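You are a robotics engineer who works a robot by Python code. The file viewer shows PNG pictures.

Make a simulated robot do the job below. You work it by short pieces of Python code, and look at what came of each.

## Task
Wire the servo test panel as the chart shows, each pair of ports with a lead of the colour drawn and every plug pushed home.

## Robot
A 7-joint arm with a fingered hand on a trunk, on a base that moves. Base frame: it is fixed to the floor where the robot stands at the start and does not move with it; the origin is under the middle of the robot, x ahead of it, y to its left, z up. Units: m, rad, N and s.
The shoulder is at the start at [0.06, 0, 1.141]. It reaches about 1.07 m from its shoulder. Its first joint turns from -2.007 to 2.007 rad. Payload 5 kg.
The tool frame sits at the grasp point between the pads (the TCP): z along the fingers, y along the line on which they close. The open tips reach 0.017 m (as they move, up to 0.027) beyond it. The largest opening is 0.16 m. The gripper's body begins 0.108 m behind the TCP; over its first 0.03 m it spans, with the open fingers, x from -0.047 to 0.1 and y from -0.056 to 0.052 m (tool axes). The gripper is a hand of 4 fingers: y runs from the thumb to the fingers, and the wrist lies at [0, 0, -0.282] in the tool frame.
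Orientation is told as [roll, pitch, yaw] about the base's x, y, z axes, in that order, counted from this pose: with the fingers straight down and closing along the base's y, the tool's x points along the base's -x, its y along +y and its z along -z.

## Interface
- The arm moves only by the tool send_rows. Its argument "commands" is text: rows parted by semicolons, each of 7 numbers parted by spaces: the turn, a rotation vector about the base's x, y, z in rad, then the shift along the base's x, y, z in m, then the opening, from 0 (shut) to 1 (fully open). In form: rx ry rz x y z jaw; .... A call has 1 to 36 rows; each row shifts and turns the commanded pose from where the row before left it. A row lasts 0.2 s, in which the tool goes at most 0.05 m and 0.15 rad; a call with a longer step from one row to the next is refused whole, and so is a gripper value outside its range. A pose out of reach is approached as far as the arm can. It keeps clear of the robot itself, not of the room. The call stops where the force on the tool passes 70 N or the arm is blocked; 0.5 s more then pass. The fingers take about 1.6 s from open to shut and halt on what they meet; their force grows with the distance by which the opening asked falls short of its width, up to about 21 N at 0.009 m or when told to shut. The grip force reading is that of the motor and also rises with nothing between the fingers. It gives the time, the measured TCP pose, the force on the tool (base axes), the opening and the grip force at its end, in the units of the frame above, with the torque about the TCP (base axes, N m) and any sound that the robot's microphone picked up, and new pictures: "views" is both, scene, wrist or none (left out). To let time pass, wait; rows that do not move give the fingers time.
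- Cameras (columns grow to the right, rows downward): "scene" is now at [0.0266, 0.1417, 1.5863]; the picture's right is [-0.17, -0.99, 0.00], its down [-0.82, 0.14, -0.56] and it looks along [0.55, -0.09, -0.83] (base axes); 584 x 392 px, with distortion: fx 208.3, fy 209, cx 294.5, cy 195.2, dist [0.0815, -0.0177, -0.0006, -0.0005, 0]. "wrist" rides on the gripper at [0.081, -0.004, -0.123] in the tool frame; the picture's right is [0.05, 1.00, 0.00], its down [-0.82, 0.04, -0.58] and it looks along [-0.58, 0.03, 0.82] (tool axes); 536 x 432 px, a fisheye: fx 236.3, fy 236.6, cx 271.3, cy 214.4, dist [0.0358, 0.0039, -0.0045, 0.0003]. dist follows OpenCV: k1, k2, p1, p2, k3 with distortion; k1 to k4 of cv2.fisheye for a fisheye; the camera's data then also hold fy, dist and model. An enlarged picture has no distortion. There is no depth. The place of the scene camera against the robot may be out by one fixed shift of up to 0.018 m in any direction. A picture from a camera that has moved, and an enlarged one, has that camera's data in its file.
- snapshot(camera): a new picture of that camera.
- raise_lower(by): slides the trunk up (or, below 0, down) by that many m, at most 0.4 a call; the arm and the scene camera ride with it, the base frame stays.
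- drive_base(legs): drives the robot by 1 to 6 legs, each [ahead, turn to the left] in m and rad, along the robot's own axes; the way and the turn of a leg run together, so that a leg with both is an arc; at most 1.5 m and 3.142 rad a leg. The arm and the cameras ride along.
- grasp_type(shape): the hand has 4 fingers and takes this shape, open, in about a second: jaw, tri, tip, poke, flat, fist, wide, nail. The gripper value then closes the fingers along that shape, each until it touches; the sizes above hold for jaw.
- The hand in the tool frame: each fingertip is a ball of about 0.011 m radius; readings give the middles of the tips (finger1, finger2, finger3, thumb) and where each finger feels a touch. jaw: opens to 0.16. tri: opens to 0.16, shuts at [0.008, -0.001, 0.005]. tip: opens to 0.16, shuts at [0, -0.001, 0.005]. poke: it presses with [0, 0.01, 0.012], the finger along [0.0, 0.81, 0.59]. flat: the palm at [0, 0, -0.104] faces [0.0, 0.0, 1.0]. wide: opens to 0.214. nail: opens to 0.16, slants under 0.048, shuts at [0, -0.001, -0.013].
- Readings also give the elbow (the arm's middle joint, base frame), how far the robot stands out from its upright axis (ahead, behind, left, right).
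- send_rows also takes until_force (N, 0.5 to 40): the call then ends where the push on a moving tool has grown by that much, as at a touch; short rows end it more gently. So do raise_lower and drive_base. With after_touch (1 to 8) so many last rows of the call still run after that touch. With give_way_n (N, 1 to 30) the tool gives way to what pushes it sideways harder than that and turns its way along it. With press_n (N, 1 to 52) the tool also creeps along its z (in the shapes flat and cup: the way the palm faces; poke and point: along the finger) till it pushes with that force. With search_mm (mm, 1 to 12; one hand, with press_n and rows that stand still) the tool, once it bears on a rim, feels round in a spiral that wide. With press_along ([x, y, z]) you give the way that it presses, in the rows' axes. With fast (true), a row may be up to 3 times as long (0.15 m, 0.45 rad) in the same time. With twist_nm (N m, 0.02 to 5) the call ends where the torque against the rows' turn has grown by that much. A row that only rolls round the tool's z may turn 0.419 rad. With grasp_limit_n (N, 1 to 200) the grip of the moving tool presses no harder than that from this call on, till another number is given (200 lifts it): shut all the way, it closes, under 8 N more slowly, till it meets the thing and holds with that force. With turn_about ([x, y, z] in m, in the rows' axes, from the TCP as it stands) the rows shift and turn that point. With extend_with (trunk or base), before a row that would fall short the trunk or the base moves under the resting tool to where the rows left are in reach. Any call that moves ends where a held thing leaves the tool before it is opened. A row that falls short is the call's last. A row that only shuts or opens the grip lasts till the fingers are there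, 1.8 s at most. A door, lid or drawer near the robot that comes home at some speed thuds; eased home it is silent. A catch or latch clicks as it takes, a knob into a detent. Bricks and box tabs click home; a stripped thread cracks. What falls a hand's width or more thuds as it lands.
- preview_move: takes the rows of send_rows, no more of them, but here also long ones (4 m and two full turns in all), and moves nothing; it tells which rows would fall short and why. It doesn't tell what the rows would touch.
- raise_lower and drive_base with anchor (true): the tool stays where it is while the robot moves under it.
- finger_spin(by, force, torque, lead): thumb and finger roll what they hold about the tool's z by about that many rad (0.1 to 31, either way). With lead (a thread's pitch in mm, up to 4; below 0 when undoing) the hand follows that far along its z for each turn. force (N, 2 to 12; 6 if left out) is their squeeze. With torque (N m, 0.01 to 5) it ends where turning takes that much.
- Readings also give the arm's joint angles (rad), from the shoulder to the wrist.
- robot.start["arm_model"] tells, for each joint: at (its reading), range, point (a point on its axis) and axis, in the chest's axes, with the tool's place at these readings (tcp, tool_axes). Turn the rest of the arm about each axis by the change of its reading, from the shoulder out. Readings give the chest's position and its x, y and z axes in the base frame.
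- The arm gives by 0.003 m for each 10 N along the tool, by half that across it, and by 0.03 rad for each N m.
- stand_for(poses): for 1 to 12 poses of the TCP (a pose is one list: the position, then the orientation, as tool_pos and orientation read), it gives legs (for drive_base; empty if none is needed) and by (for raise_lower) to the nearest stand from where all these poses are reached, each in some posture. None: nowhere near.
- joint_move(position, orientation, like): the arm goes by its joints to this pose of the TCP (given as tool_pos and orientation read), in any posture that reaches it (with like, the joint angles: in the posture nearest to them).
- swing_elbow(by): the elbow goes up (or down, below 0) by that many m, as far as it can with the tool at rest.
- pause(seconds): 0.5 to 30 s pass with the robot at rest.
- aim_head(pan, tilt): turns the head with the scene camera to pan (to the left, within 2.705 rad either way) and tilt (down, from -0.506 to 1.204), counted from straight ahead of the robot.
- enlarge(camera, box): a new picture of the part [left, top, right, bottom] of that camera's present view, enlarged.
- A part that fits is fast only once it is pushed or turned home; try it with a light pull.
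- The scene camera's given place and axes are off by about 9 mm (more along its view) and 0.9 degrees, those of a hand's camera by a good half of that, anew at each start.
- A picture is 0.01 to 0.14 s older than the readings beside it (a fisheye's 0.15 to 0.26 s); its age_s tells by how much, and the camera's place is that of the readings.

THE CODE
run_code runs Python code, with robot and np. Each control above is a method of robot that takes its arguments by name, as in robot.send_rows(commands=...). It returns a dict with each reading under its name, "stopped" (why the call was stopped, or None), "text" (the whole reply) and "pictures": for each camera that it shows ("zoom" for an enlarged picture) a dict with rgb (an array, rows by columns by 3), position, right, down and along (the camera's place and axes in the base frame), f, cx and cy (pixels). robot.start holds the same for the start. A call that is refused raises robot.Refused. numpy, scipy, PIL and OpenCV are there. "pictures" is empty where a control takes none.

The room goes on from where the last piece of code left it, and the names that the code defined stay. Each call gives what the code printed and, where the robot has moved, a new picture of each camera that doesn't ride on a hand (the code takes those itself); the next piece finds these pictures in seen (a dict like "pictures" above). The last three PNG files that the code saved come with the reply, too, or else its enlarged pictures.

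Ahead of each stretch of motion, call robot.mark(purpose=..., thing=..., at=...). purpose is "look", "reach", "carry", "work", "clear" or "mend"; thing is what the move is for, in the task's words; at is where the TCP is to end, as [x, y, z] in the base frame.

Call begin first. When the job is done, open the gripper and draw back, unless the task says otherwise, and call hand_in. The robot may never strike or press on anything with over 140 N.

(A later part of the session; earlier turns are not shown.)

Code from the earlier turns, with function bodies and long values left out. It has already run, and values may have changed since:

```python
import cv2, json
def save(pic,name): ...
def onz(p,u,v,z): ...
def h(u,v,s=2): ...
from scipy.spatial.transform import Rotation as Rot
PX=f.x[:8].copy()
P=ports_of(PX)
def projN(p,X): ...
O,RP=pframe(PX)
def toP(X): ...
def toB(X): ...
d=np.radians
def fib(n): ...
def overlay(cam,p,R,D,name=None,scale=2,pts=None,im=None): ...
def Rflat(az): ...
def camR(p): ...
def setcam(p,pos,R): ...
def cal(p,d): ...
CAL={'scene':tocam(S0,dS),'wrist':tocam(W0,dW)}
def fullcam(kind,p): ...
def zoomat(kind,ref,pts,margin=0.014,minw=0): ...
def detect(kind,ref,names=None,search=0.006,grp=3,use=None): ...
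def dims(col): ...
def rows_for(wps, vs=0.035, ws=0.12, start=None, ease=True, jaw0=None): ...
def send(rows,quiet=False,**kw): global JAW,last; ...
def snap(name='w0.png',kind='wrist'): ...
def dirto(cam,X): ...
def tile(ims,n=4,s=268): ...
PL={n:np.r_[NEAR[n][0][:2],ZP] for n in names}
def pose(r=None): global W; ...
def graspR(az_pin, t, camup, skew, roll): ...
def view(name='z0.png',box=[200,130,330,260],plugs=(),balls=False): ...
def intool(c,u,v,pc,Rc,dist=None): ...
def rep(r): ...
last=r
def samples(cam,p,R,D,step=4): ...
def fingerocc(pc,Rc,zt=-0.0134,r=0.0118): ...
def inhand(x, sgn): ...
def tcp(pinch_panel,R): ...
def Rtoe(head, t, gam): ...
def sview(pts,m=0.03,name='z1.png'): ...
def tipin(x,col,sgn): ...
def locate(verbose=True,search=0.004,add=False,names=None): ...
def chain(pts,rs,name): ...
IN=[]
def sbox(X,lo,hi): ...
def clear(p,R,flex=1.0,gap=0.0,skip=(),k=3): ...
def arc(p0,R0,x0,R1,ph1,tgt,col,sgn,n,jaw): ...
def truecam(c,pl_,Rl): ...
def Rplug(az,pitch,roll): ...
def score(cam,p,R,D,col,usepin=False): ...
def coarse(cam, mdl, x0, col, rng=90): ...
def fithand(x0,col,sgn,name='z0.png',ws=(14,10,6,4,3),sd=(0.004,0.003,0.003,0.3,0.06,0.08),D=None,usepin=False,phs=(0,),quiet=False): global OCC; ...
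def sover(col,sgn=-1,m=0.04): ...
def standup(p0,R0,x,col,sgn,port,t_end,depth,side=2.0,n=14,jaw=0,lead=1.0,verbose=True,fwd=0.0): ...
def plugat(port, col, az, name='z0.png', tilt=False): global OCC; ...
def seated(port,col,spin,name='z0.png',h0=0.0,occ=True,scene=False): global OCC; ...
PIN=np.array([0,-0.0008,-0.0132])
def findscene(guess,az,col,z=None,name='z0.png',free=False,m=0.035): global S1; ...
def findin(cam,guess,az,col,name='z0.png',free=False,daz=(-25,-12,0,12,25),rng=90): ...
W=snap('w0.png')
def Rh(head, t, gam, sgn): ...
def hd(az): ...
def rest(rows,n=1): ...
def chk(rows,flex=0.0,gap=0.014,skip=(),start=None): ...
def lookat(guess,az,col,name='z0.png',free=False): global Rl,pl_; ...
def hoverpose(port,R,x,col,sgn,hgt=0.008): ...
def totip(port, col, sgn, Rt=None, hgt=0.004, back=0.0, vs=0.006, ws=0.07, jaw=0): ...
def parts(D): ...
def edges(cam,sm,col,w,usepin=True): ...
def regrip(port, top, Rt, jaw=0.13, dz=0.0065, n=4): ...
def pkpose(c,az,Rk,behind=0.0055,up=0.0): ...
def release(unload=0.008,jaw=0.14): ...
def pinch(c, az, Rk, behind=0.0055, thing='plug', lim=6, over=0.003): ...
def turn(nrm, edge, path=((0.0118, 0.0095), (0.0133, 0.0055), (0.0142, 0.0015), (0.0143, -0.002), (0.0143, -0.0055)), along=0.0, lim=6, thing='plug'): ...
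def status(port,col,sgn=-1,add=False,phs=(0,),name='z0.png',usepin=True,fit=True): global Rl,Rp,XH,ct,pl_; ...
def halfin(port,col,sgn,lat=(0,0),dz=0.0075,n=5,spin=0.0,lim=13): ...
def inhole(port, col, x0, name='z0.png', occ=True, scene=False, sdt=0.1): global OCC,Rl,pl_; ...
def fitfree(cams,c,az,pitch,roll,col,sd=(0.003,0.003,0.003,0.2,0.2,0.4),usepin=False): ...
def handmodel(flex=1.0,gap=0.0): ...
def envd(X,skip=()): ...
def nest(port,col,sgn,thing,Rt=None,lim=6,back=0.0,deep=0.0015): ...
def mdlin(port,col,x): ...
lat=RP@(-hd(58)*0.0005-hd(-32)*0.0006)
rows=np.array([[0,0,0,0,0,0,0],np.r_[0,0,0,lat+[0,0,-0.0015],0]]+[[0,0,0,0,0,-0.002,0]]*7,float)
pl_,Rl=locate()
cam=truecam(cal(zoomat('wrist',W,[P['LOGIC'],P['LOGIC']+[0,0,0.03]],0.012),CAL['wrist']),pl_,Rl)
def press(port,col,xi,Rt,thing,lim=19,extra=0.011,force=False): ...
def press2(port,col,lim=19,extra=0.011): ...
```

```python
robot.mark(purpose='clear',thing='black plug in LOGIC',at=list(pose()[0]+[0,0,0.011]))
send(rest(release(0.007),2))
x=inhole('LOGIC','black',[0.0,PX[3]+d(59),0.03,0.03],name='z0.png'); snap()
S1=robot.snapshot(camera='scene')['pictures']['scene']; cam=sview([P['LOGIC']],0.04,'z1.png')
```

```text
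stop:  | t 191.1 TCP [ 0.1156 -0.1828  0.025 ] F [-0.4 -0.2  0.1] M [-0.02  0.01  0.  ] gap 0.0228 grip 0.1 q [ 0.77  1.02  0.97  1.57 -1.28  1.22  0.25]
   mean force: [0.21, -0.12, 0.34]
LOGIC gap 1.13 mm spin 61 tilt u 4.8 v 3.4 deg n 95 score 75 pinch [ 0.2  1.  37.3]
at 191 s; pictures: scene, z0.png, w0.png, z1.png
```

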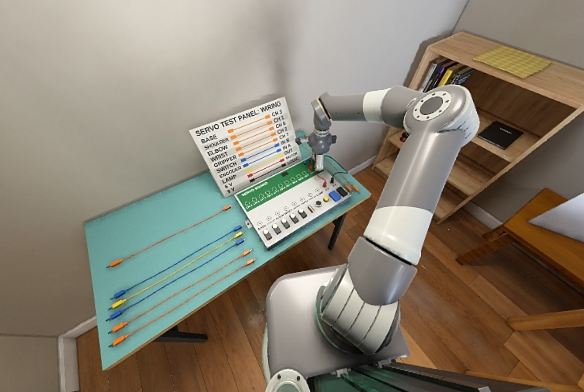

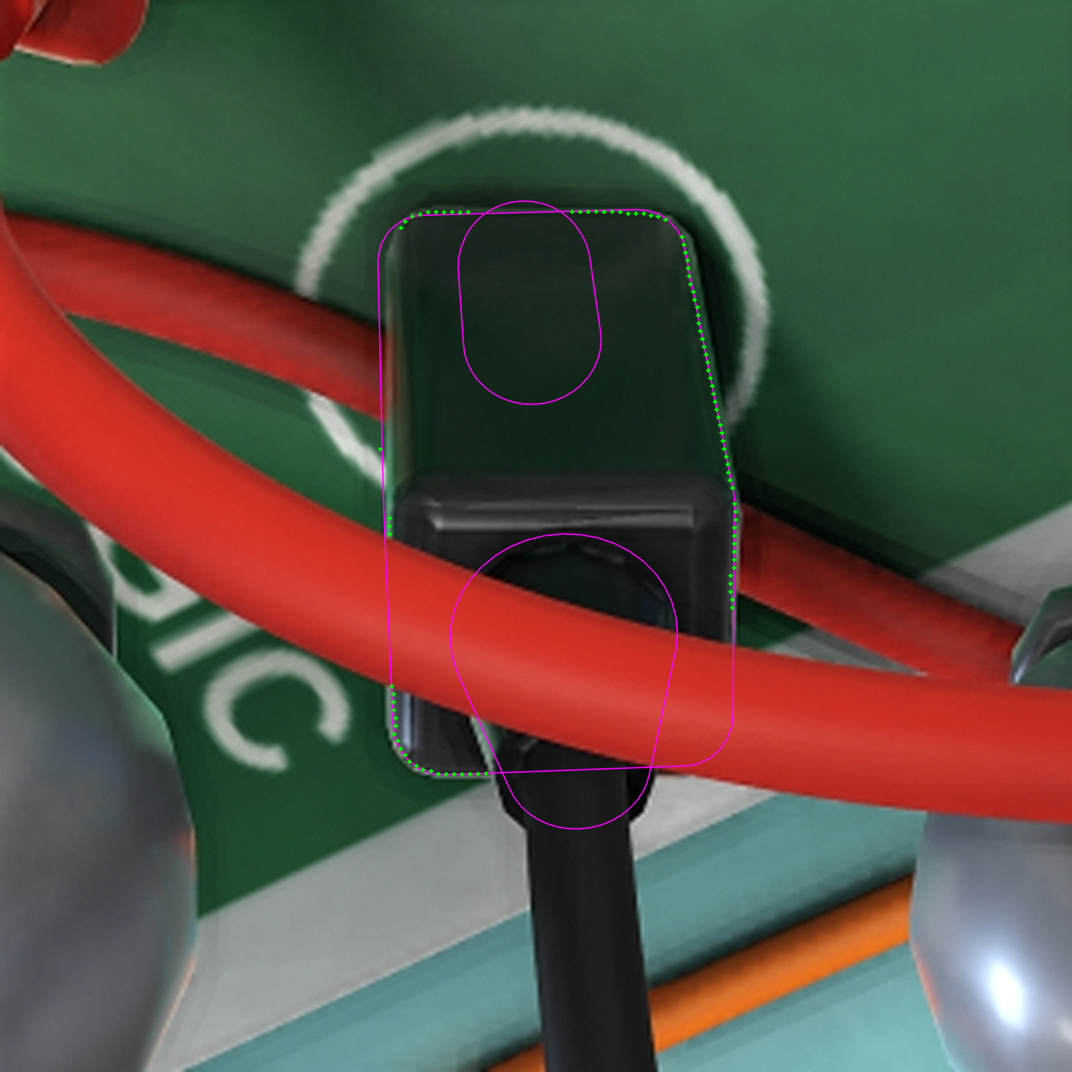

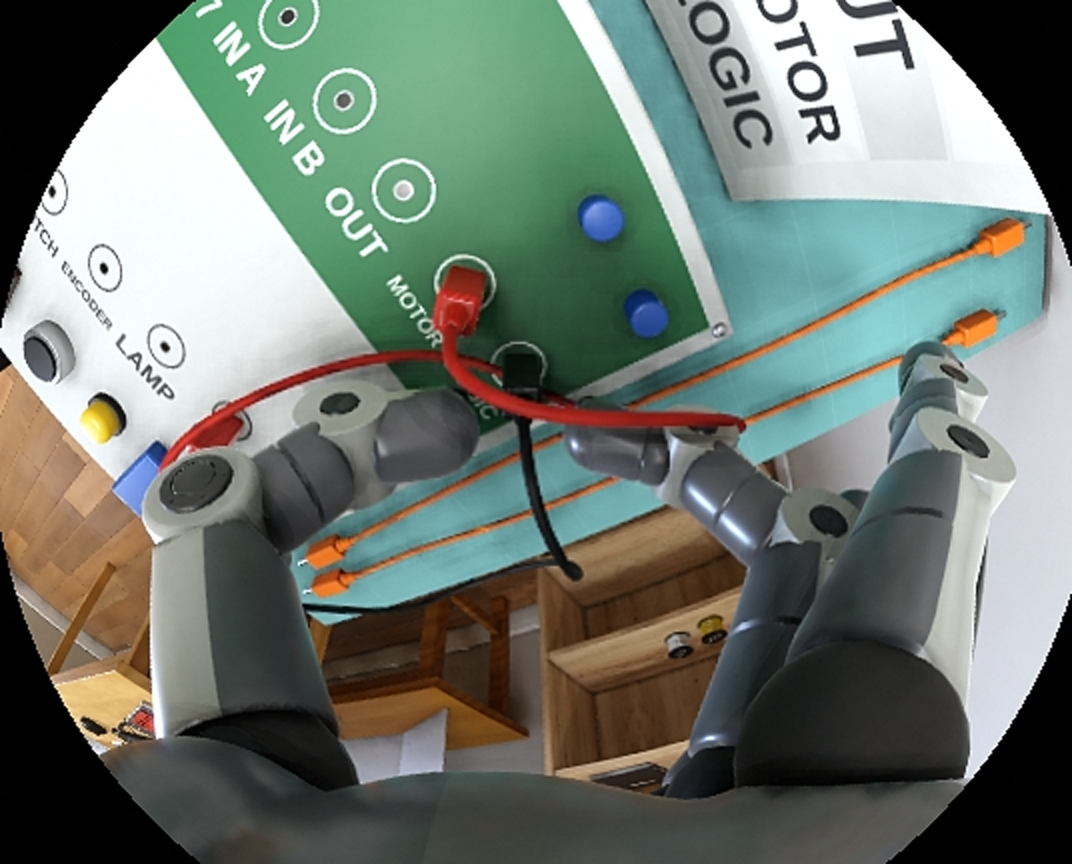

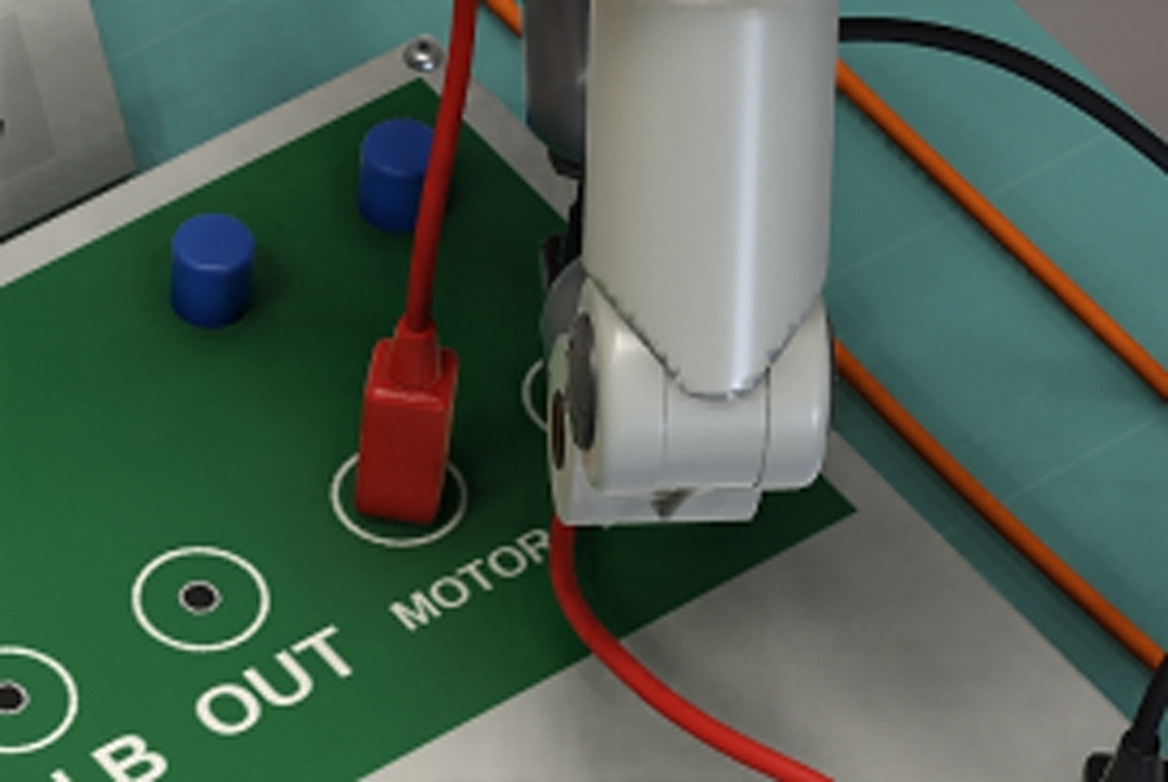

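```python
IN.remove('LOGIC')
p_,R_,_=mdlin('LOGIC','black',x); pk=p_-R_[:,0]*0.008; dv=pk-(pl_+Rl@PIN); print((dv@RP*1000).round(1))
robot.mark(purpose='mend',thing='black plug in LOGIC, with the red cord caught under it',at=list(pose()[0]+dv))
rows=np.array([np.r_[0,0,0,dv/3,0.13]]*3+[[0,0,0,0,0,0,0]]); r=send(rows,grasp_limit_n=200,until_force=6)
lat=(P['LOGIC']-pk)*[1,1,0]
rows=np.array([np.r_[0,0,0,lat/2+[0,0,0.002],0]]*2+[[0,0,0,0,0,0.002,0]]*3+[[0,0,0,0,0,0.001,0]]); send(rest(rows,2),until_force=22)
XH=np.array([0.008,0,0,d(90),d(2.5),0]); status('LOGIC','black',1,usepin=False); snap()
```

```text
[  1.7   0.3 -15.3]
stop:  | t 193.5 TCP [ 0.1169 -0.1844  0.008 ] F [-0.6  1.1 -0.5] M [ 0.    0.01 -0.02] gap 0.007 grip 21.1 q [ 0.76  1.04  0.96  1.56 -1.3   1.2   0.26]
   touch: [-, [-0.0001, 0.0051, -0.0127], -, [-0.0004, -0.0067, -0.0134]]
stop:  | t 195.2 TCP [ 0.1138 -0.185   0.0192] F [ 0.3 -0.1  0.4] M [-0.01  0.   -0.02] gap 0.0056 grip 20.4 q [ 0.77  1.02  0.97  1.56 -1.28  1.22  0.25]
   mean force: [0.22, 0.02, -0.3] | touch: [-, [-0.0003, 0.0054, -0.0128], -, [-0.0006, -0.0063, -0.0133]] | heard: pop
in hand: behind 10.5 side 0.1 off 2.4 mm; pivot 91.7 yaw 3.7 roll -0.2 deg; n=79 score=67
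rings 6 shift [ 0.9 -1.5 -0.1] rot [-0.8 -0.8  0. ] rms 0.3
tip centre - hole (mm) [-2.35 -3.45  2.48] axis [-0.031 -0.008 -0.999] off vertical 1.9 [('thumb/MOTOR', 12.5), ('nail/MOTOR', 15.0), ('nail/panel', 19.9)]
at 195 s; pictures: scene, z0.png, w0.png
```

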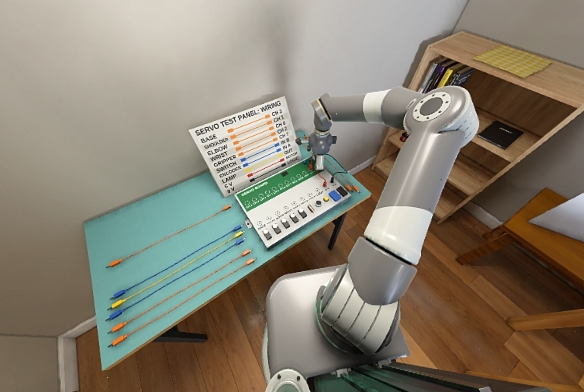

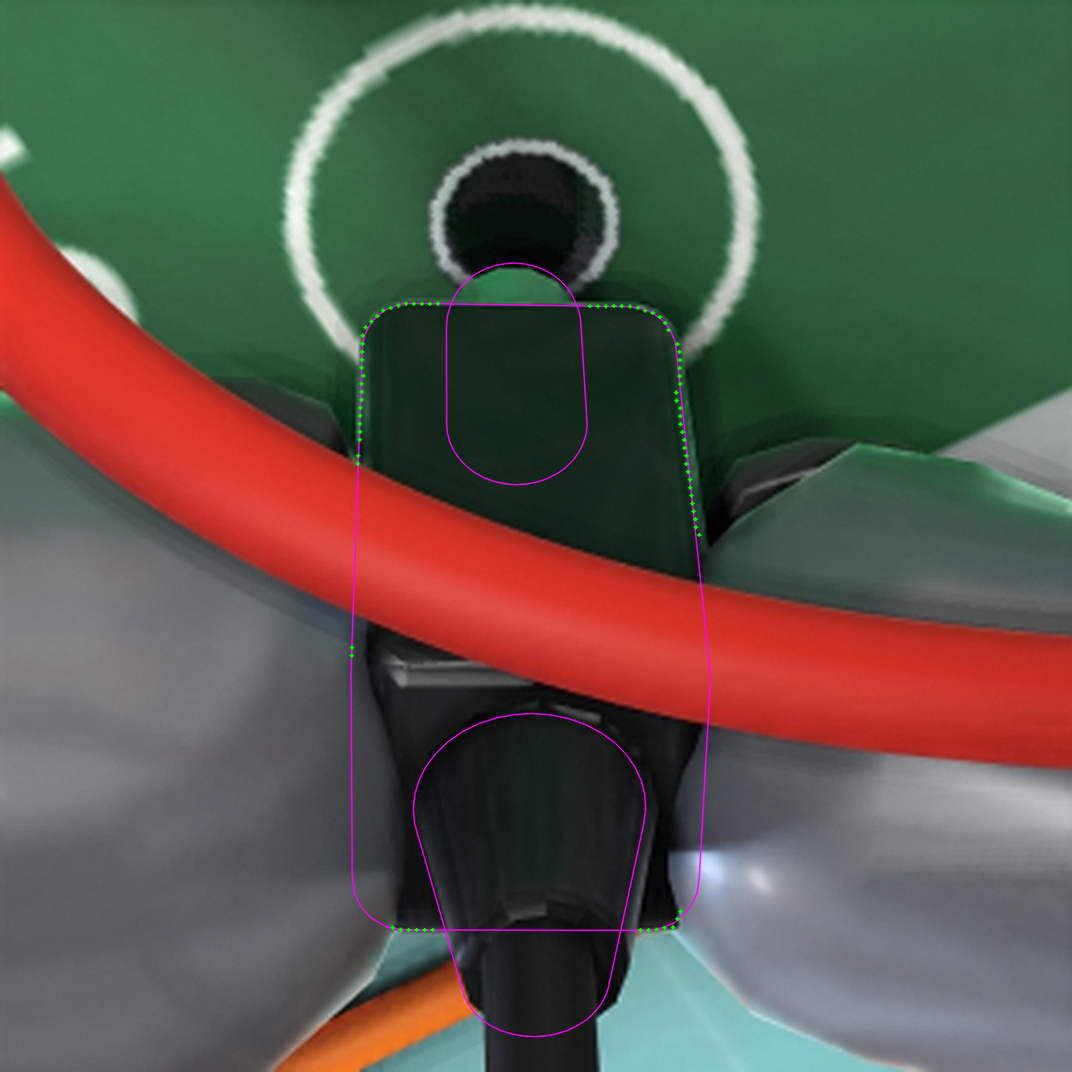

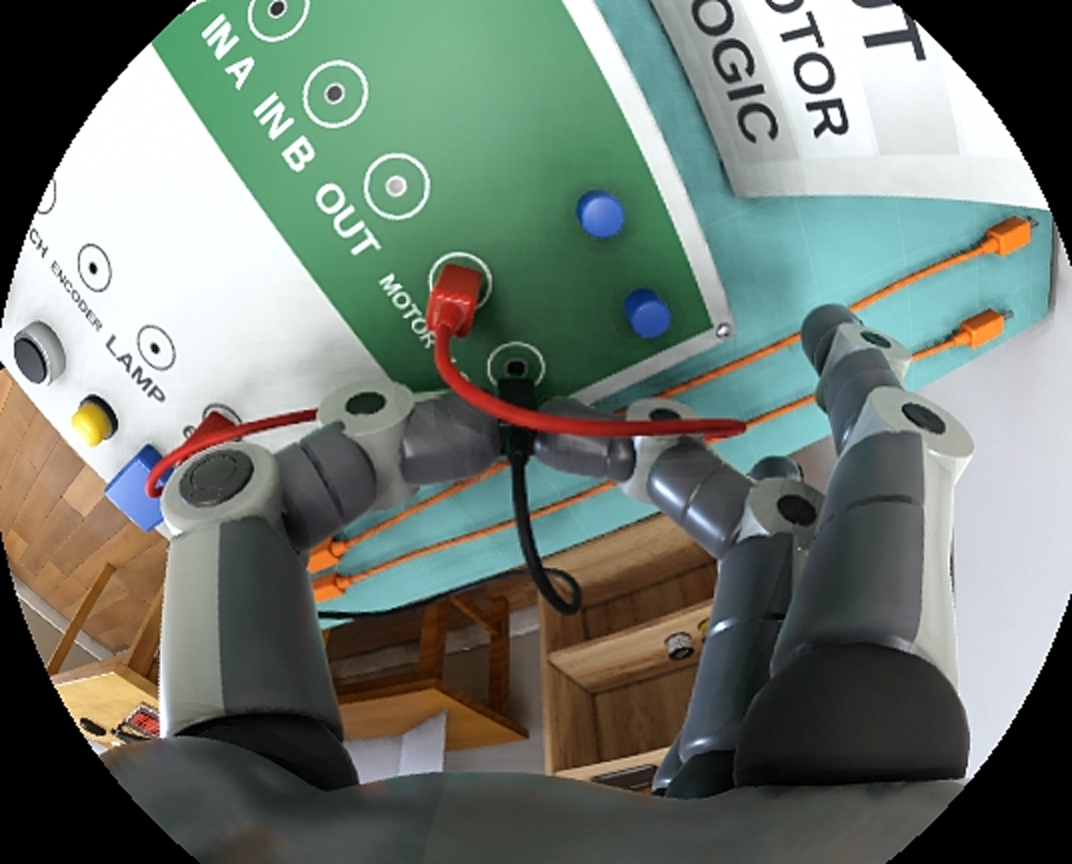

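```python
fw=truecam(cal(fullcam('wrist',W),CAL['wrist']),pl_,Rl)
print([((onz(fw,*h(*q),O[2]+0.002)-P['LOGIC'])@RP*1000).round(0) for q in((320,414),(515,425),(705,440))])
r1=totip('LOGIC','black',1,None,0.0025,vs=0.003); rows=np.r_[r1,[[0,0,0,0,0,-0.0015,0]]*5]
send(rest(rows,2),until_force=8); status('LOGIC','black',1,usepin=False); snap()
S1=robot.snapshot(camera='scene')['pictures']['scene']; cam=sview([P['LOGIC']],0.05,'z1.png')
```

```text
[array([-70.,  22.,   2.]), array([-11., -18.,   2.]), array([ 48., -60.,   2.])]
stop:  | t 197.2 TCP [ 0.1189 -0.1814  0.0133] F [ 0.  -0.7  2.2] M [-0.    0.02  0.  ] gap 0.0059 grip 21.1 q [ 0.76  1.03  0.96  1.56 -1.29  1.21  0.26]
   mean force: [0.04, -0.6, 2.62] | touch: [-, [-0.0004, 0.0049, -0.0131], -, [0.0003, -0.0067, -0.0128]]
in hand: behind 9.5 side -0.7 off 1.9 mm; pivot 96.0 yaw 4.9 roll 0.5 deg; n=66 score=45
rings 6 shift [ 0.5 -0.7 -0.3] rot [-1.  -0.8 -0.8] rms 0.19
tip centre - hole (mm) [-0.49 -1.14 -2.47] axis [-0.09  -0.059 -0.994] off vertical 6.2 [('thumb/MOTOR', 7.0), ('nail/MOTOR', 10.4), ('finger/parts', 13.6)]
at 197 s; pictures: scene, z0.png, w0.png, z1.png
```

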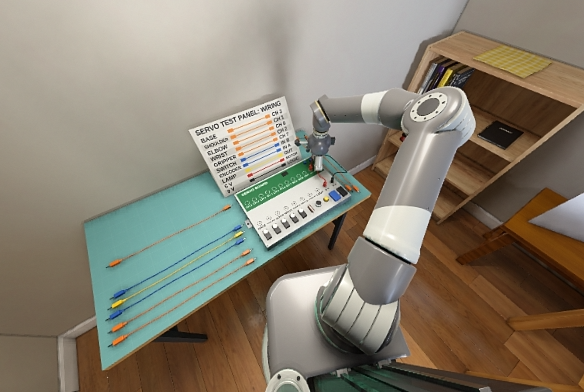

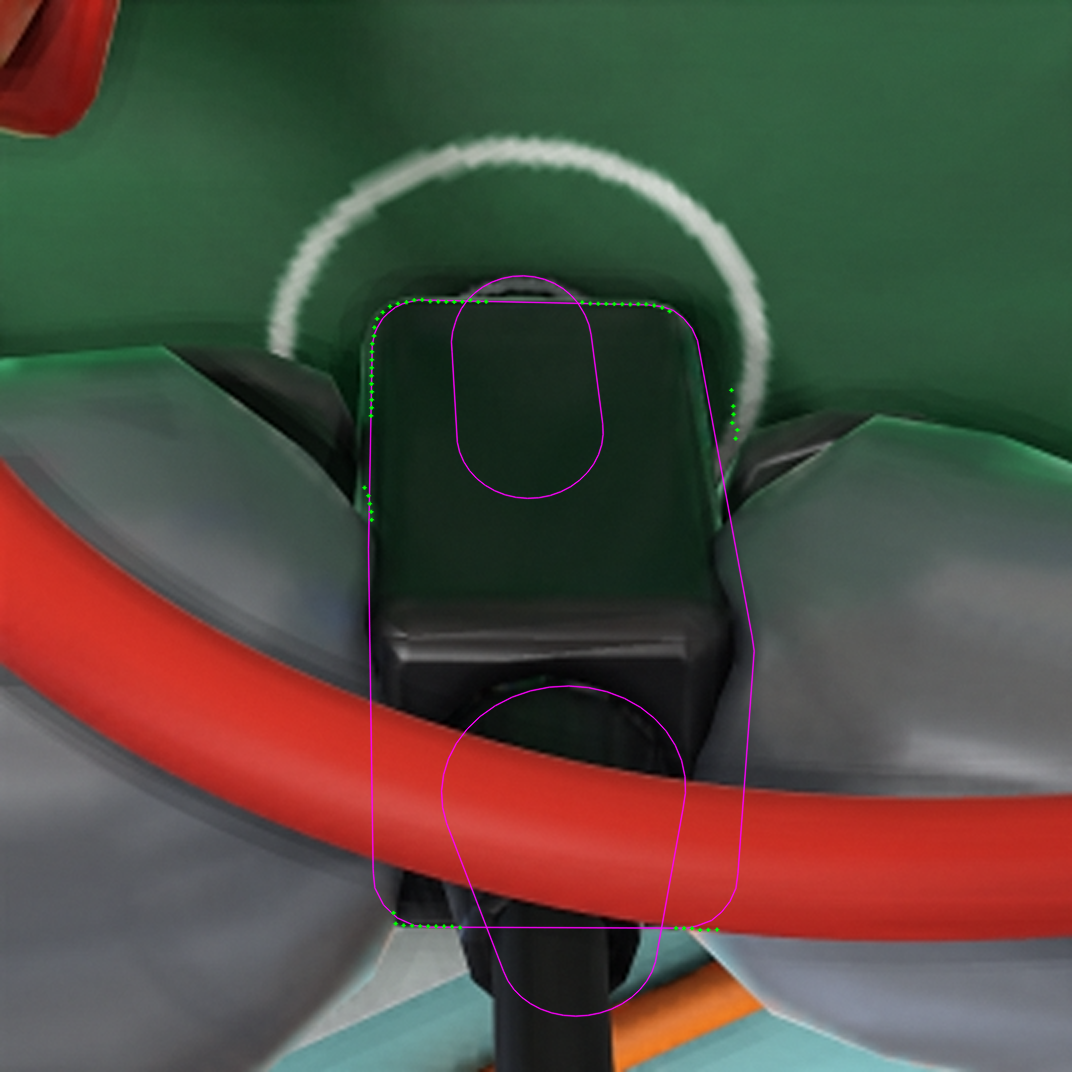

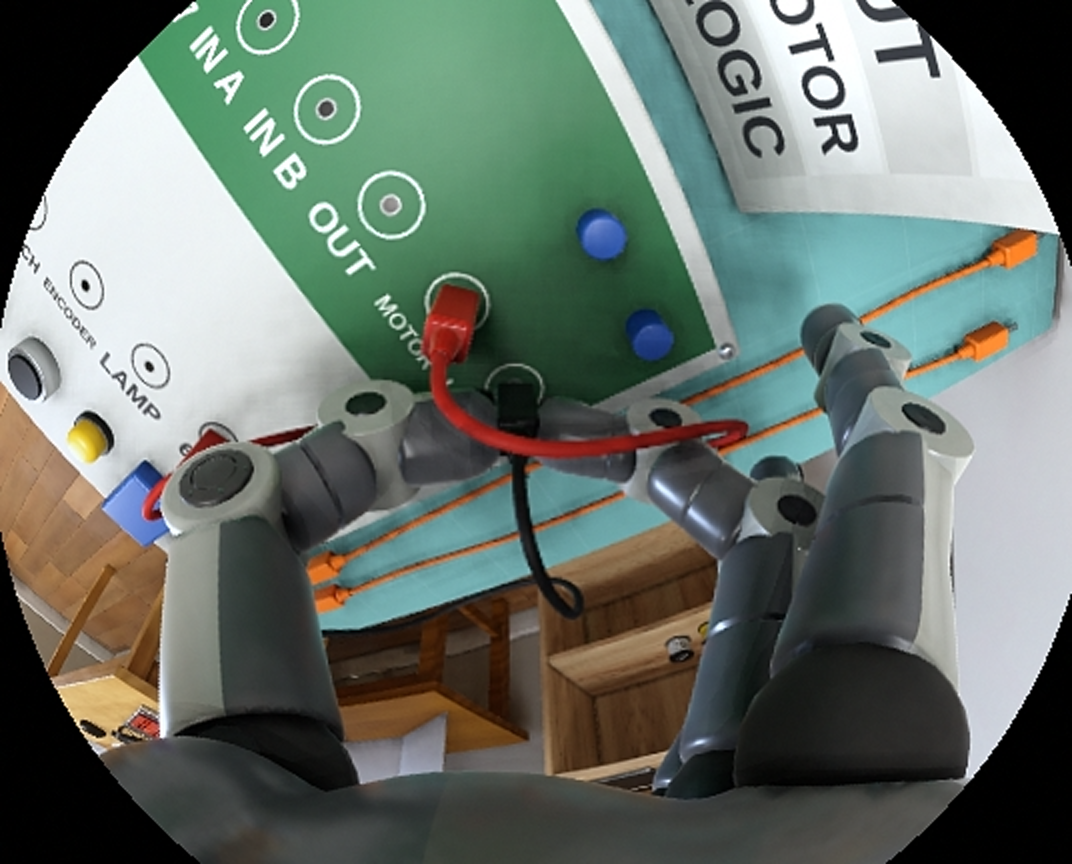

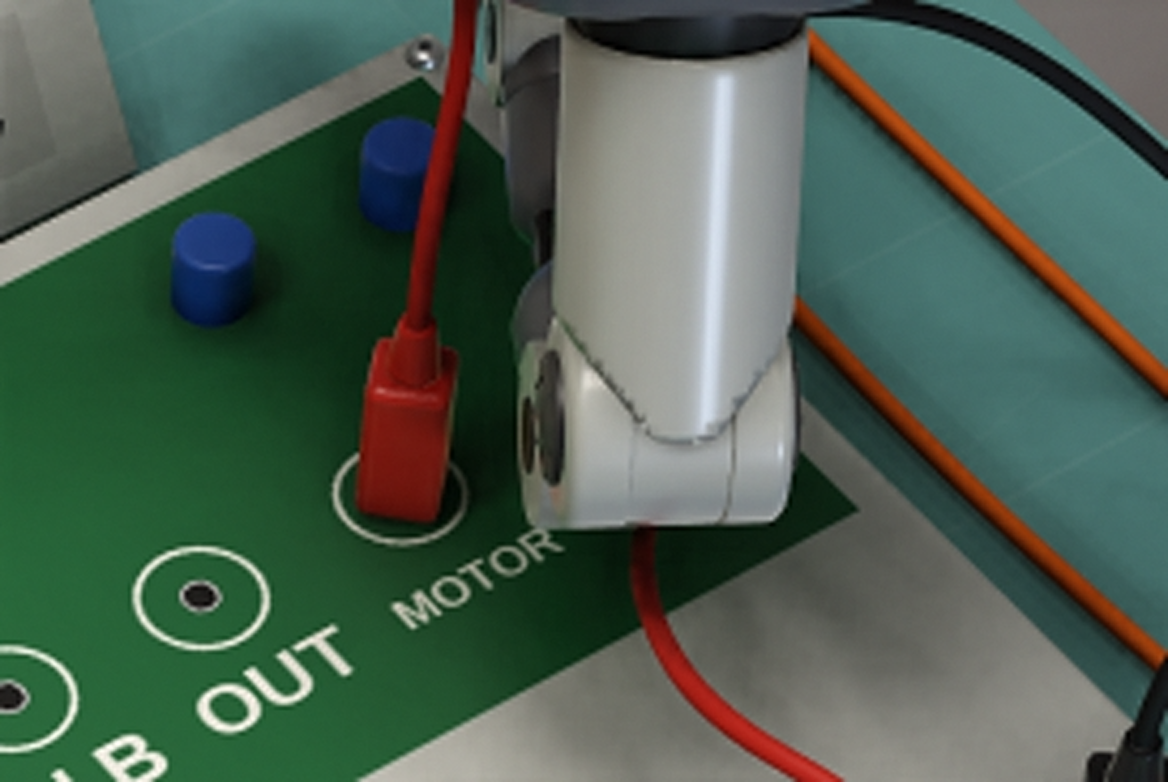

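```python
lat=RP@(-hd(50)*0.0016)
rows=np.array([np.r_[0,0,0,lat+[0,0,-0.001],0]]+[[0,0,0,0,0,-0.002,0]]*5+[[0,0,0,0,0,-0.001,0]],float)
r=send(rest(rows,1),until_force=17)
x=inhole('LOGIC','black',[0.0,PX[3]+d(59),0,0],name='z0.png',sdt=0.03)
S1=robot.snapshot(camera='scene')['pictures']['scene']; cam=sview([P['LOGIC']],0.05,'z1.png')
cam=sview([toB([-0.13,0.2,-0.036]),toB([0.2,0.2,-0.036]),toB([-0.13,0.36,-0.036]),toB([0.2,0.36,-0.036])],0.01,'z2.png')
```

```text
stop:  | t 199.0 TCP [ 0.1157 -0.1821  0.0059] F [-1.1 -2.4  9.8] M [0. 0. 0.] gap 0.0072 grip 20.6 q [ 0.76  1.05  0.96  1.57 -1.31  1.2   0.28]
   touch: [-, [0.0003, 0.0051, -0.0105], -, [0.0001, -0.0074, -0.0123]] | heard: snap
LOGIC gap -1.05 mm spin 55 tilt u -5.4 v -7.7 deg n 60 score 32 pinch [ 1.3  1.7 18.7]
at 199 s; pictures: scene, z0.png, z1.png, z2.png
```

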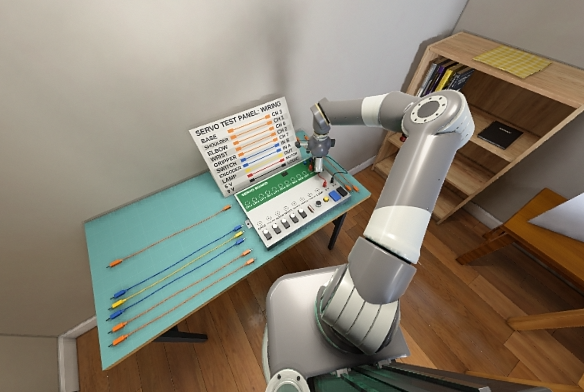

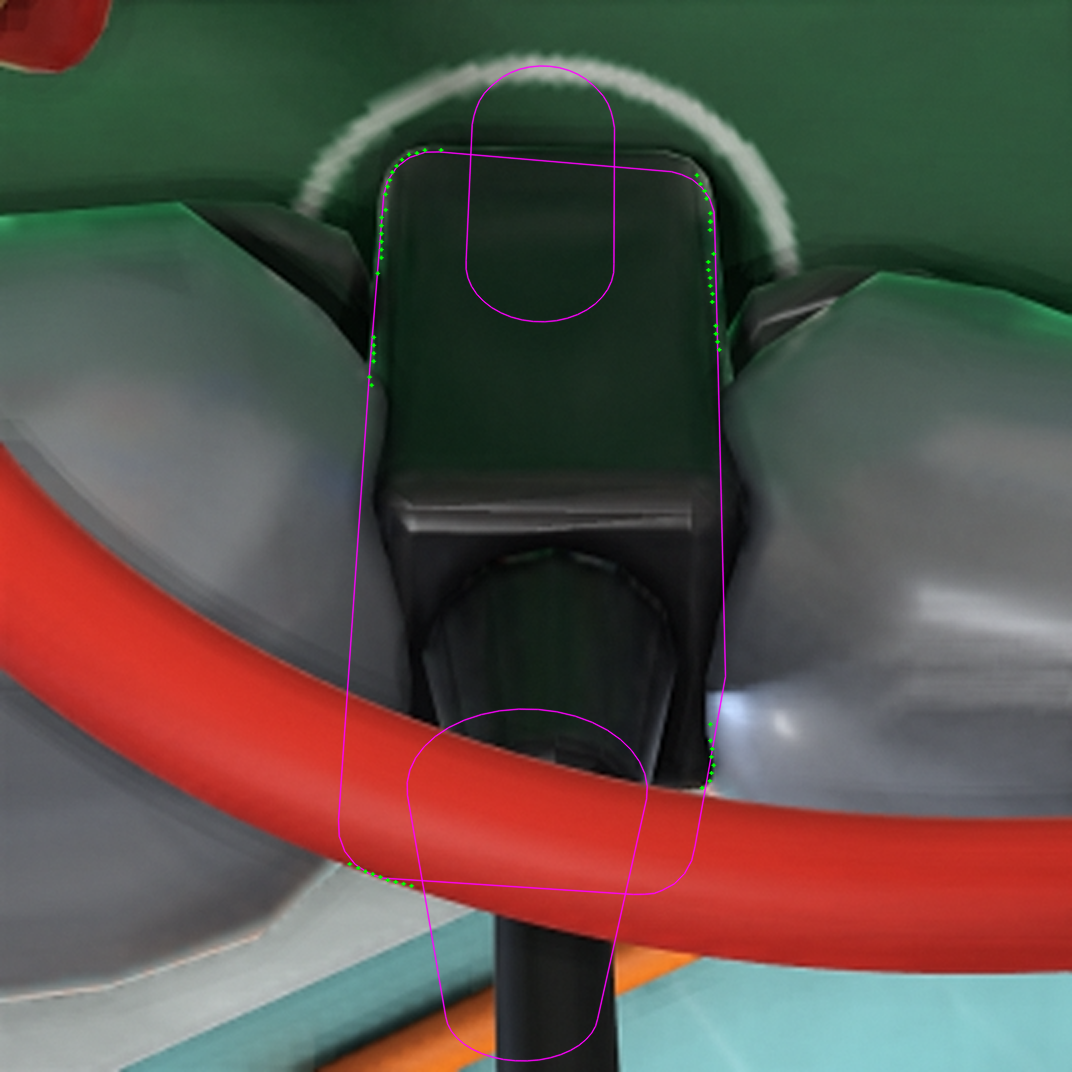

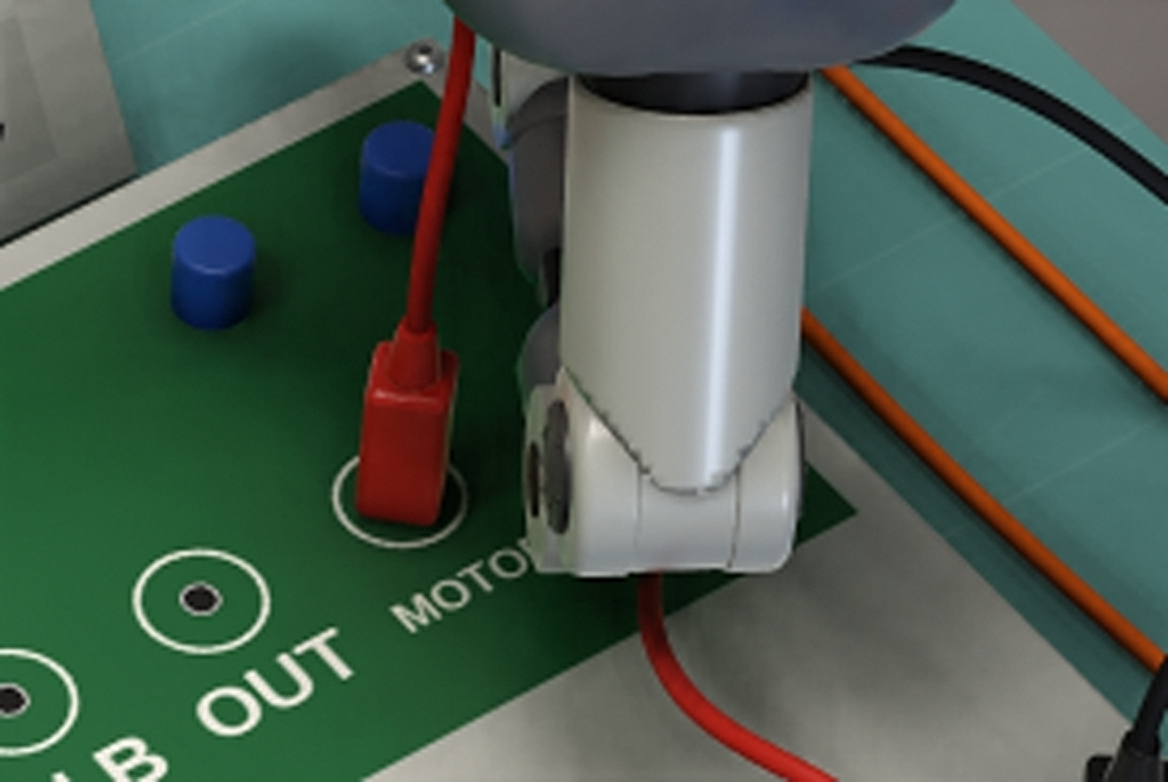

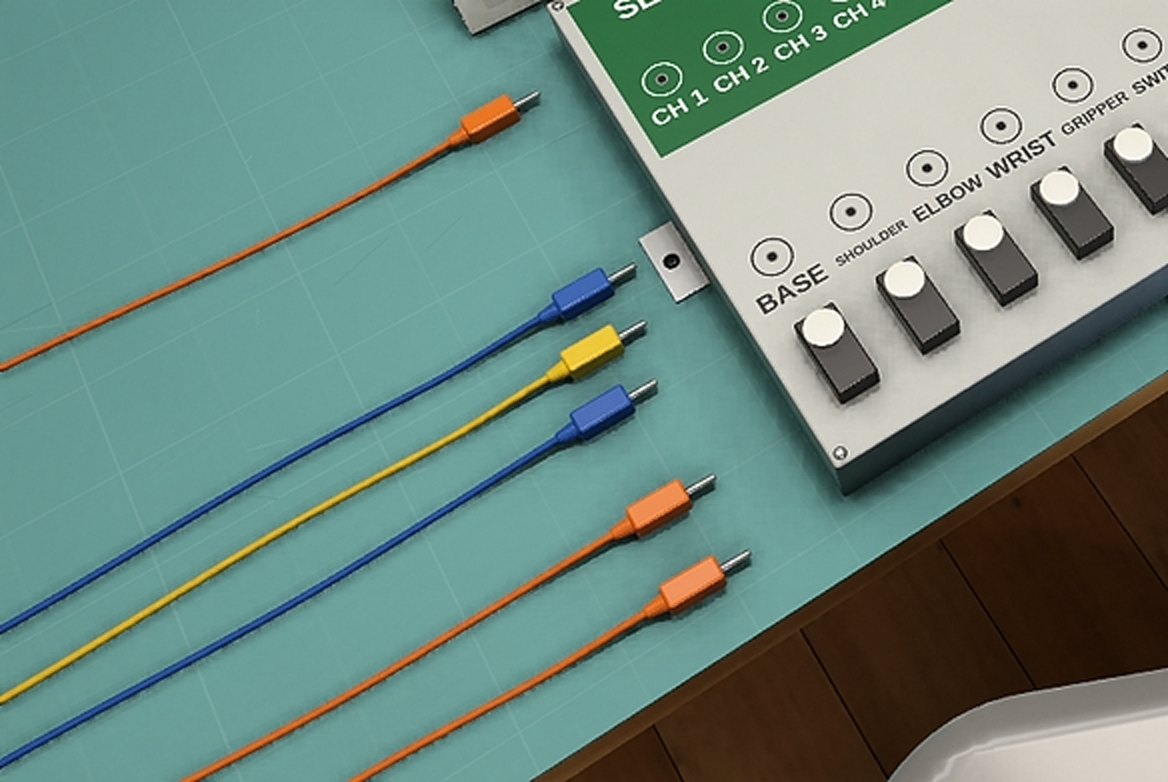

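```python
IN.append('LOGIC')
def sceneoff(names_=('BASE','SHOULDER','ELBOW','CH1','CH2','CH3')):
    global S1
    S1=robot.snapshot(camera='scene')['pictures']['scene']; o=detect('scene',S1,names=list(names_),search=0.008)
    e=np.median([v[3] for v in o.values()],axis=0) if o else np.zeros(3); print('scene off',(e*1000).round(1),len(o)); return RP@e
def fs(guess,head,col,name=None,z=None,m=0.035,free=False):
    cam=cal(zoomat('scene',S1,[guess],m),CAL['scene']); cam=setcam(cam,cam['position']-SO,camR(cam)); c,az,pi_,ro=findin(cam,guess,PX[3]+d(head),col,name,free,rng=45); return (c,az) if not free else (c,az,pi_,ro)
SO=sceneoff(); FP={}
for n,col in(('blueF','blue'),('yellow','yellow'),('blueB','blue'),('orA','orange'),('orB','orange'),('orC','orange')): FP[n]=fs(PL[n],-90,col,name='z0.png' if n=='yellow' else None); print('   was',(toP(PL[n])*1000).round(1))
def plugd(X,c,az):
    # distance from points (panel frame) to a lying plug: body, tail, pin
    Y=(X-toP(c))@Rflat(az-PX[3]); r_=np.hypot(Y[:,1],Y[:,2]); seg=lambda a,b,R_:np.hypot(np.maximum(0,np.maximum(a-Y[:,0],Y[:,0]-b)),np.maximum(0,r_-R_))
    return sbox(Y,[-0.013,-0.006,-0.006],[0.013,0.006,0.006]),seg(-0.022,-0.013,0.003),seg(0.013,0.027,0.00175)
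def nbr(p,R,others,gap=0.009):
    nm,X,rr=handmodel(0,gap); X=toP(X@R.T+p); return {n:[round(float((v-rr).min()*1000),1) for v in plugd(X,*FP[n])] for n in others}
for sk in(22,27,32):
    R=Rh(-90+sk,0,4,-1); print(sk,nbr(pkpose(*FP['blueF'],R,0.003),R,['yellow','blueB','orB']))
    R=Rh(-90+sk,0,4,-1); print('  yellow',nbr(pkpose(*FP['yellow'],R,0.003),R,['blueF','blueB']))
```

```text
scene off [-0.8  0.2  0. ] 6
blue at [-10.  280.7 -30. ] heading -89.8 pitch 0.0 roll 0.0 n 72 score 67
   was [ -9.9 280.9 -30. ]
yellow at [ 19.1 271.6 -30. ] heading -89.9 pitch 0.0 roll -0.0 n 70 score 65
   was [ 19.1 271.9 -30. ]
blue at [ 48.  262.6 -30. ] heading -89.9 pitch 0.0 roll 0.0 n 68 score 65
   was [ 48.  262.8 -30. ]
orange at [160.7 259.3 -30. ] heading -87.9 pitch 0.0 roll -0.0 n 64 score 62
   was [163.2 259.9 -30. ]
orange at [-63.4 279.5 -30. ] heading -91.6 pitch 0.0 roll -0.0 n 73 score 68
   was [-63.4 279.8 -30. ]
orange at [-101.6  282.9  -30. ] heading -92.0 pitch 0.0 roll -0.0 n 74 score 70
   was [-101.6  283.1  -30. ]
22 {'yellow': [-2.5, -3.5, 23.0], 'blueB': [16.1, 11.7, 42.2], 'orB': [-4.5, 13.7, 2.3]}
  yellow {'blueF': [-7.8, 17.1, -5.8], 'blueB': [-2.7, -3.6, 22.8]}
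27 {'yellow': [-1.0, -2.8, 24.6], 'blueB': [19.8, 14.9, 45.5], 'orB': [-4.5, 17.2, 3.5]}
  yellow {'blueF': [-6.2, 19.0, -5.3], 'blueB': [-1.2, -3.0, 24.4]}
32 {'yellow': [0.6, -1.7, 26.1], 'blueB': [23.5, 18.6, 48.5], 'orB': [-1.4, 20.8, 1.2]}
  yellow {'blueF': [-4.4, 20.8, -4.7], 'blueB': [0.3, -1.9, 25.9]}
at 199 s; pictures: z0.png
```

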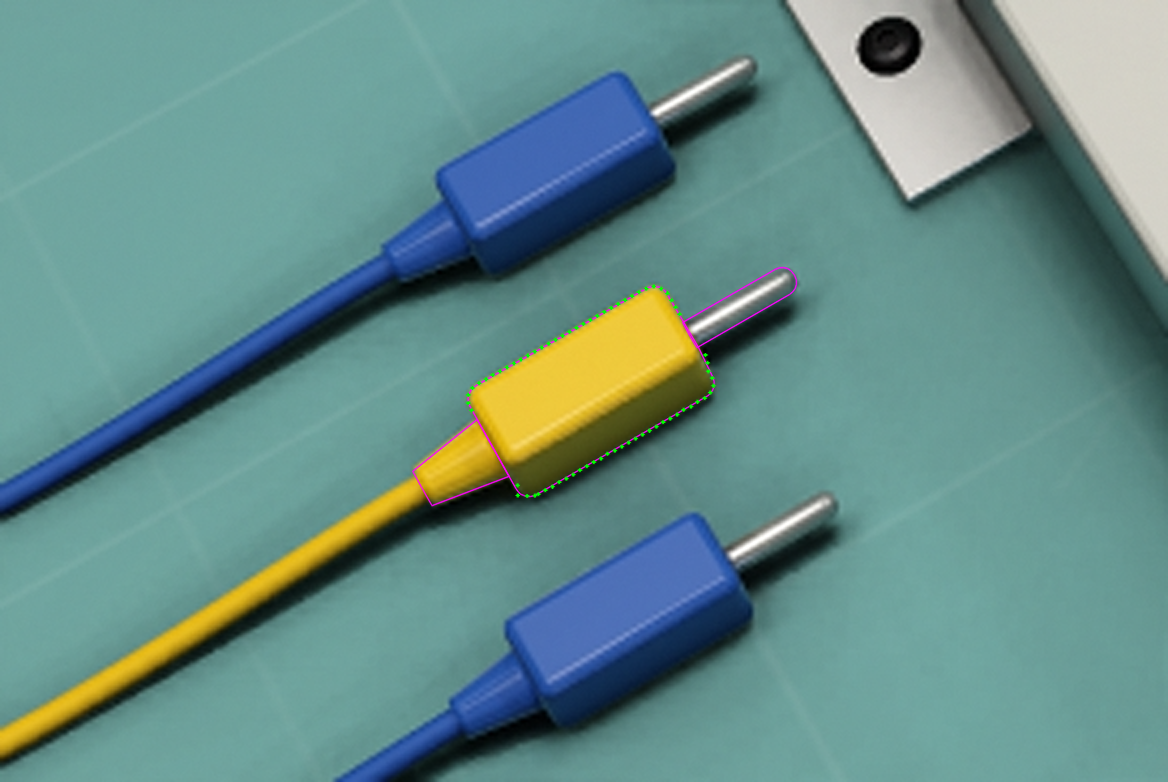

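```python
for sk in(25,30,35):
  for b in(0.003,0.006):
    for up in(0.002,0.003):
        R=Rh(-90+sk,0,2.5,-1); print(sk,b,up,nbr(pkpose(*FP['blueF'],R,b,up),R,['yellow','orB'],gap=0.0095))
F0=dict(FP)
for sh in((0,0.02),(0,0.026),(-0.006,0.024)):
    FP['blueF']=(F0['blueF'][0]+RP@np.r_[sh,0],F0['blueF'][1])
    for sk in(26,30,34):
        R=Rh(-90+sk,0,4,-1); print(sh,sk,nbr(pkpose(*FP['yellow'],R,0.003),R,['blueF','blueB','orB']))
FP=F0
```

```text
25 0.003 0.002 {'yellow': [-1.6, -2.2, 24.2], 'orB': [-1.1, 16.4, 5.4]}
25 0.003 0.003 {'yellow': [-1.4, -1.4, 24.4], 'orB': [-1.1, 16.7, 6.3]}
25 0.006 0.002 {'yellow': [0.8, -1.6, 27.1], 'orB': [-1.2, 13.7, 5.4]}
25 0.006 0.003 {'yellow': [0.9, -0.8, 27.2], 'orB': [-1.2, 13.9, 6.2]}
30 0.003 0.002 {'yellow': [-0.0, -1.4, 25.8], 'orB': [-1.1, 19.9, 3.9]}
30 0.003 0.003 {'yellow': [0.1, -0.6, 26.0], 'orB': [-0.1, 20.1, 4.8]}
30 0.006 0.002 {'yellow': [2.4, -0.2, 28.6], 'orB': [-1.1, 17.3, 5.7]}
30 0.006 0.003 {'yellow': [2.5, 0.5, 28.8], 'orB': [-0.2, 17.6, 6.4]}
35 0.003 0.002 {'yellow': [1.6, -0.1, 27.4], 'orB': [1.3, 23.5, 4.3]}
35 0.003 0.003 {'yellow': [1.7, 0.6, 27.5], 'orB': [1.3, 23.7, 5.1]}
35 0.006 0.002 {'yellow': [4.0, 1.4, 30.2], 'orB': [-1.1, 20.9, 4.2]}
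35 0.006 0.003 {'yellow': [4.1, 2.0, 30.3], 'orB': [-0.1, 21.1, 5.1]}
(0, 0.02) 26 {'blueF': [11.9, 38.2, 1.3], 'blueB': [-1.5, -3.1, 24.0], 'orB': [19.8, 38.2, 24.9]}
(0, 0.02) 30 {'blueF': [13.3, 39.6, 2.7], 'blueB': [-0.3, -2.4, 25.3], 'orB': [22.3, 42.0, 26.0]}
(0, 0.02) 34 {'blueF': [14.7, 39.7, 4.2], 'blueB': [1.0, -1.3, 26.5], 'orB': [25.3, 45.7, 27.5]}
(0, 0.026) 26 {'blueF': [17.8, 44.2, 6.1], 'blueB': [-1.5, -3.1, 24.0], 'orB': [19.8, 38.2, 24.9]}
(0, 0.026) 30 {'blueF': [19.3, 44.5, 7.5], 'blueB': [-0.3, -2.4, 25.3], 'orB': [22.3, 42.0, 26.0]}
(0, 0.026) 34 {'blueF': [20.7, 43.3, 9.0], 'blueB': [1.0, -1.3, 26.5], 'orB': [25.3, 45.7, 27.5]}
(-0.006, 0.024) 26 {'blueF': [17.3, 43.3, 7.1], 'blueB': [-1.5, -3.1, 24.0], 'orB': [19.8, 38.2, 24.9]}
(-0.006, 0.024) 30 {'blueF': [18.8, 44.7, 9.0], 'blueB': [-0.3, -2.4, 25.3], 'orB': [22.3, 42.0, 26.0]}
(-0.006, 0.024) 34 {'blueF': [20.3, 46.2, 10.9], 'blueB': [1.0, -1.3, 26.5], 'orB': [25.3, 45.7, 27.5]}
at 199 s; pictures: none, as the robot has not moved
```

```python
Rk=Rh(-56,0,2.5,-1); t=pkpose(*FP['blueF'],Rk,0.004,0.018)
p0,R0=pose(); r0=release(0.005); r0[2,3:6]+=RP@(-hd(58)*0.004); ps=p0+[0,0,0.010]+RP@(-hd(58)*0.004)
wps=[(ps+RP@(-hd(58)*0.012)+[0,0,0.03],None,0.14),(toB([0.085,-0.17,0.115]),None,0.14),(toB([0.02,0.15,0.08]),Rk,0.135),(t+[0,0,0.025],Rk,0.135),(t,Rk,0.135)]
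rows=rest(rows_for(wps,start=(ps,R0),jaw0=0.14,vs=0.036),2); chk(rows,start=(ps,R0),skip=('LOGIC',))
robot.mark(purpose='clear',thing='black plug in LOGIC',at=list(ps)); send(r0,quiet=True)
robot.mark(purpose='reach',thing='blue plug that lies against the yellow one',at=list(t)); send(rows); print(last['elbow'])
FP['blueF']=lookat(*FP['blueF'],'blue')[:2]; snap()
SO=sceneoff(); cam=sview([toB([-0.1,-0.32,0]),toB([0.22,-0.08,0]),toB([-0.1,-0.08,0]),toB([0.22,-0.32,0])],0.01,'z2.png')
```

```text
n 22 clear [('nail/table', 16.5), ('thumb/MOTOR', 21.9), ('nail/table', 29.8)] end nail/table 16.5
stop:  | t 204.8 TCP [-0.0088  0.2855 -0.0185] F [-0.1 -0.3 -0.1] M [-0.01 -0.02  0.  ] gap 0.022 grip 0.0 q [ 0.2   0.91  1.11  2.24 -1.51  0.97  0.51]
   mean force: [0.09, 0.23, -0.66]
[0.4975, -0.2147, 1.3674]
rings 12 shift [-1.2 -0.5 -0.9] rot [ 0.3 -0.3  0.4] rms 0.27
blue at [-10.2 280.7 -30. ] heading -89.6 pitch 0.0 roll 0.3 n 171 score 143
scene off [-0.7  0.3  0. ] 6
at 205 s; pictures: scene, z0.png, w0.png, z2.png
```

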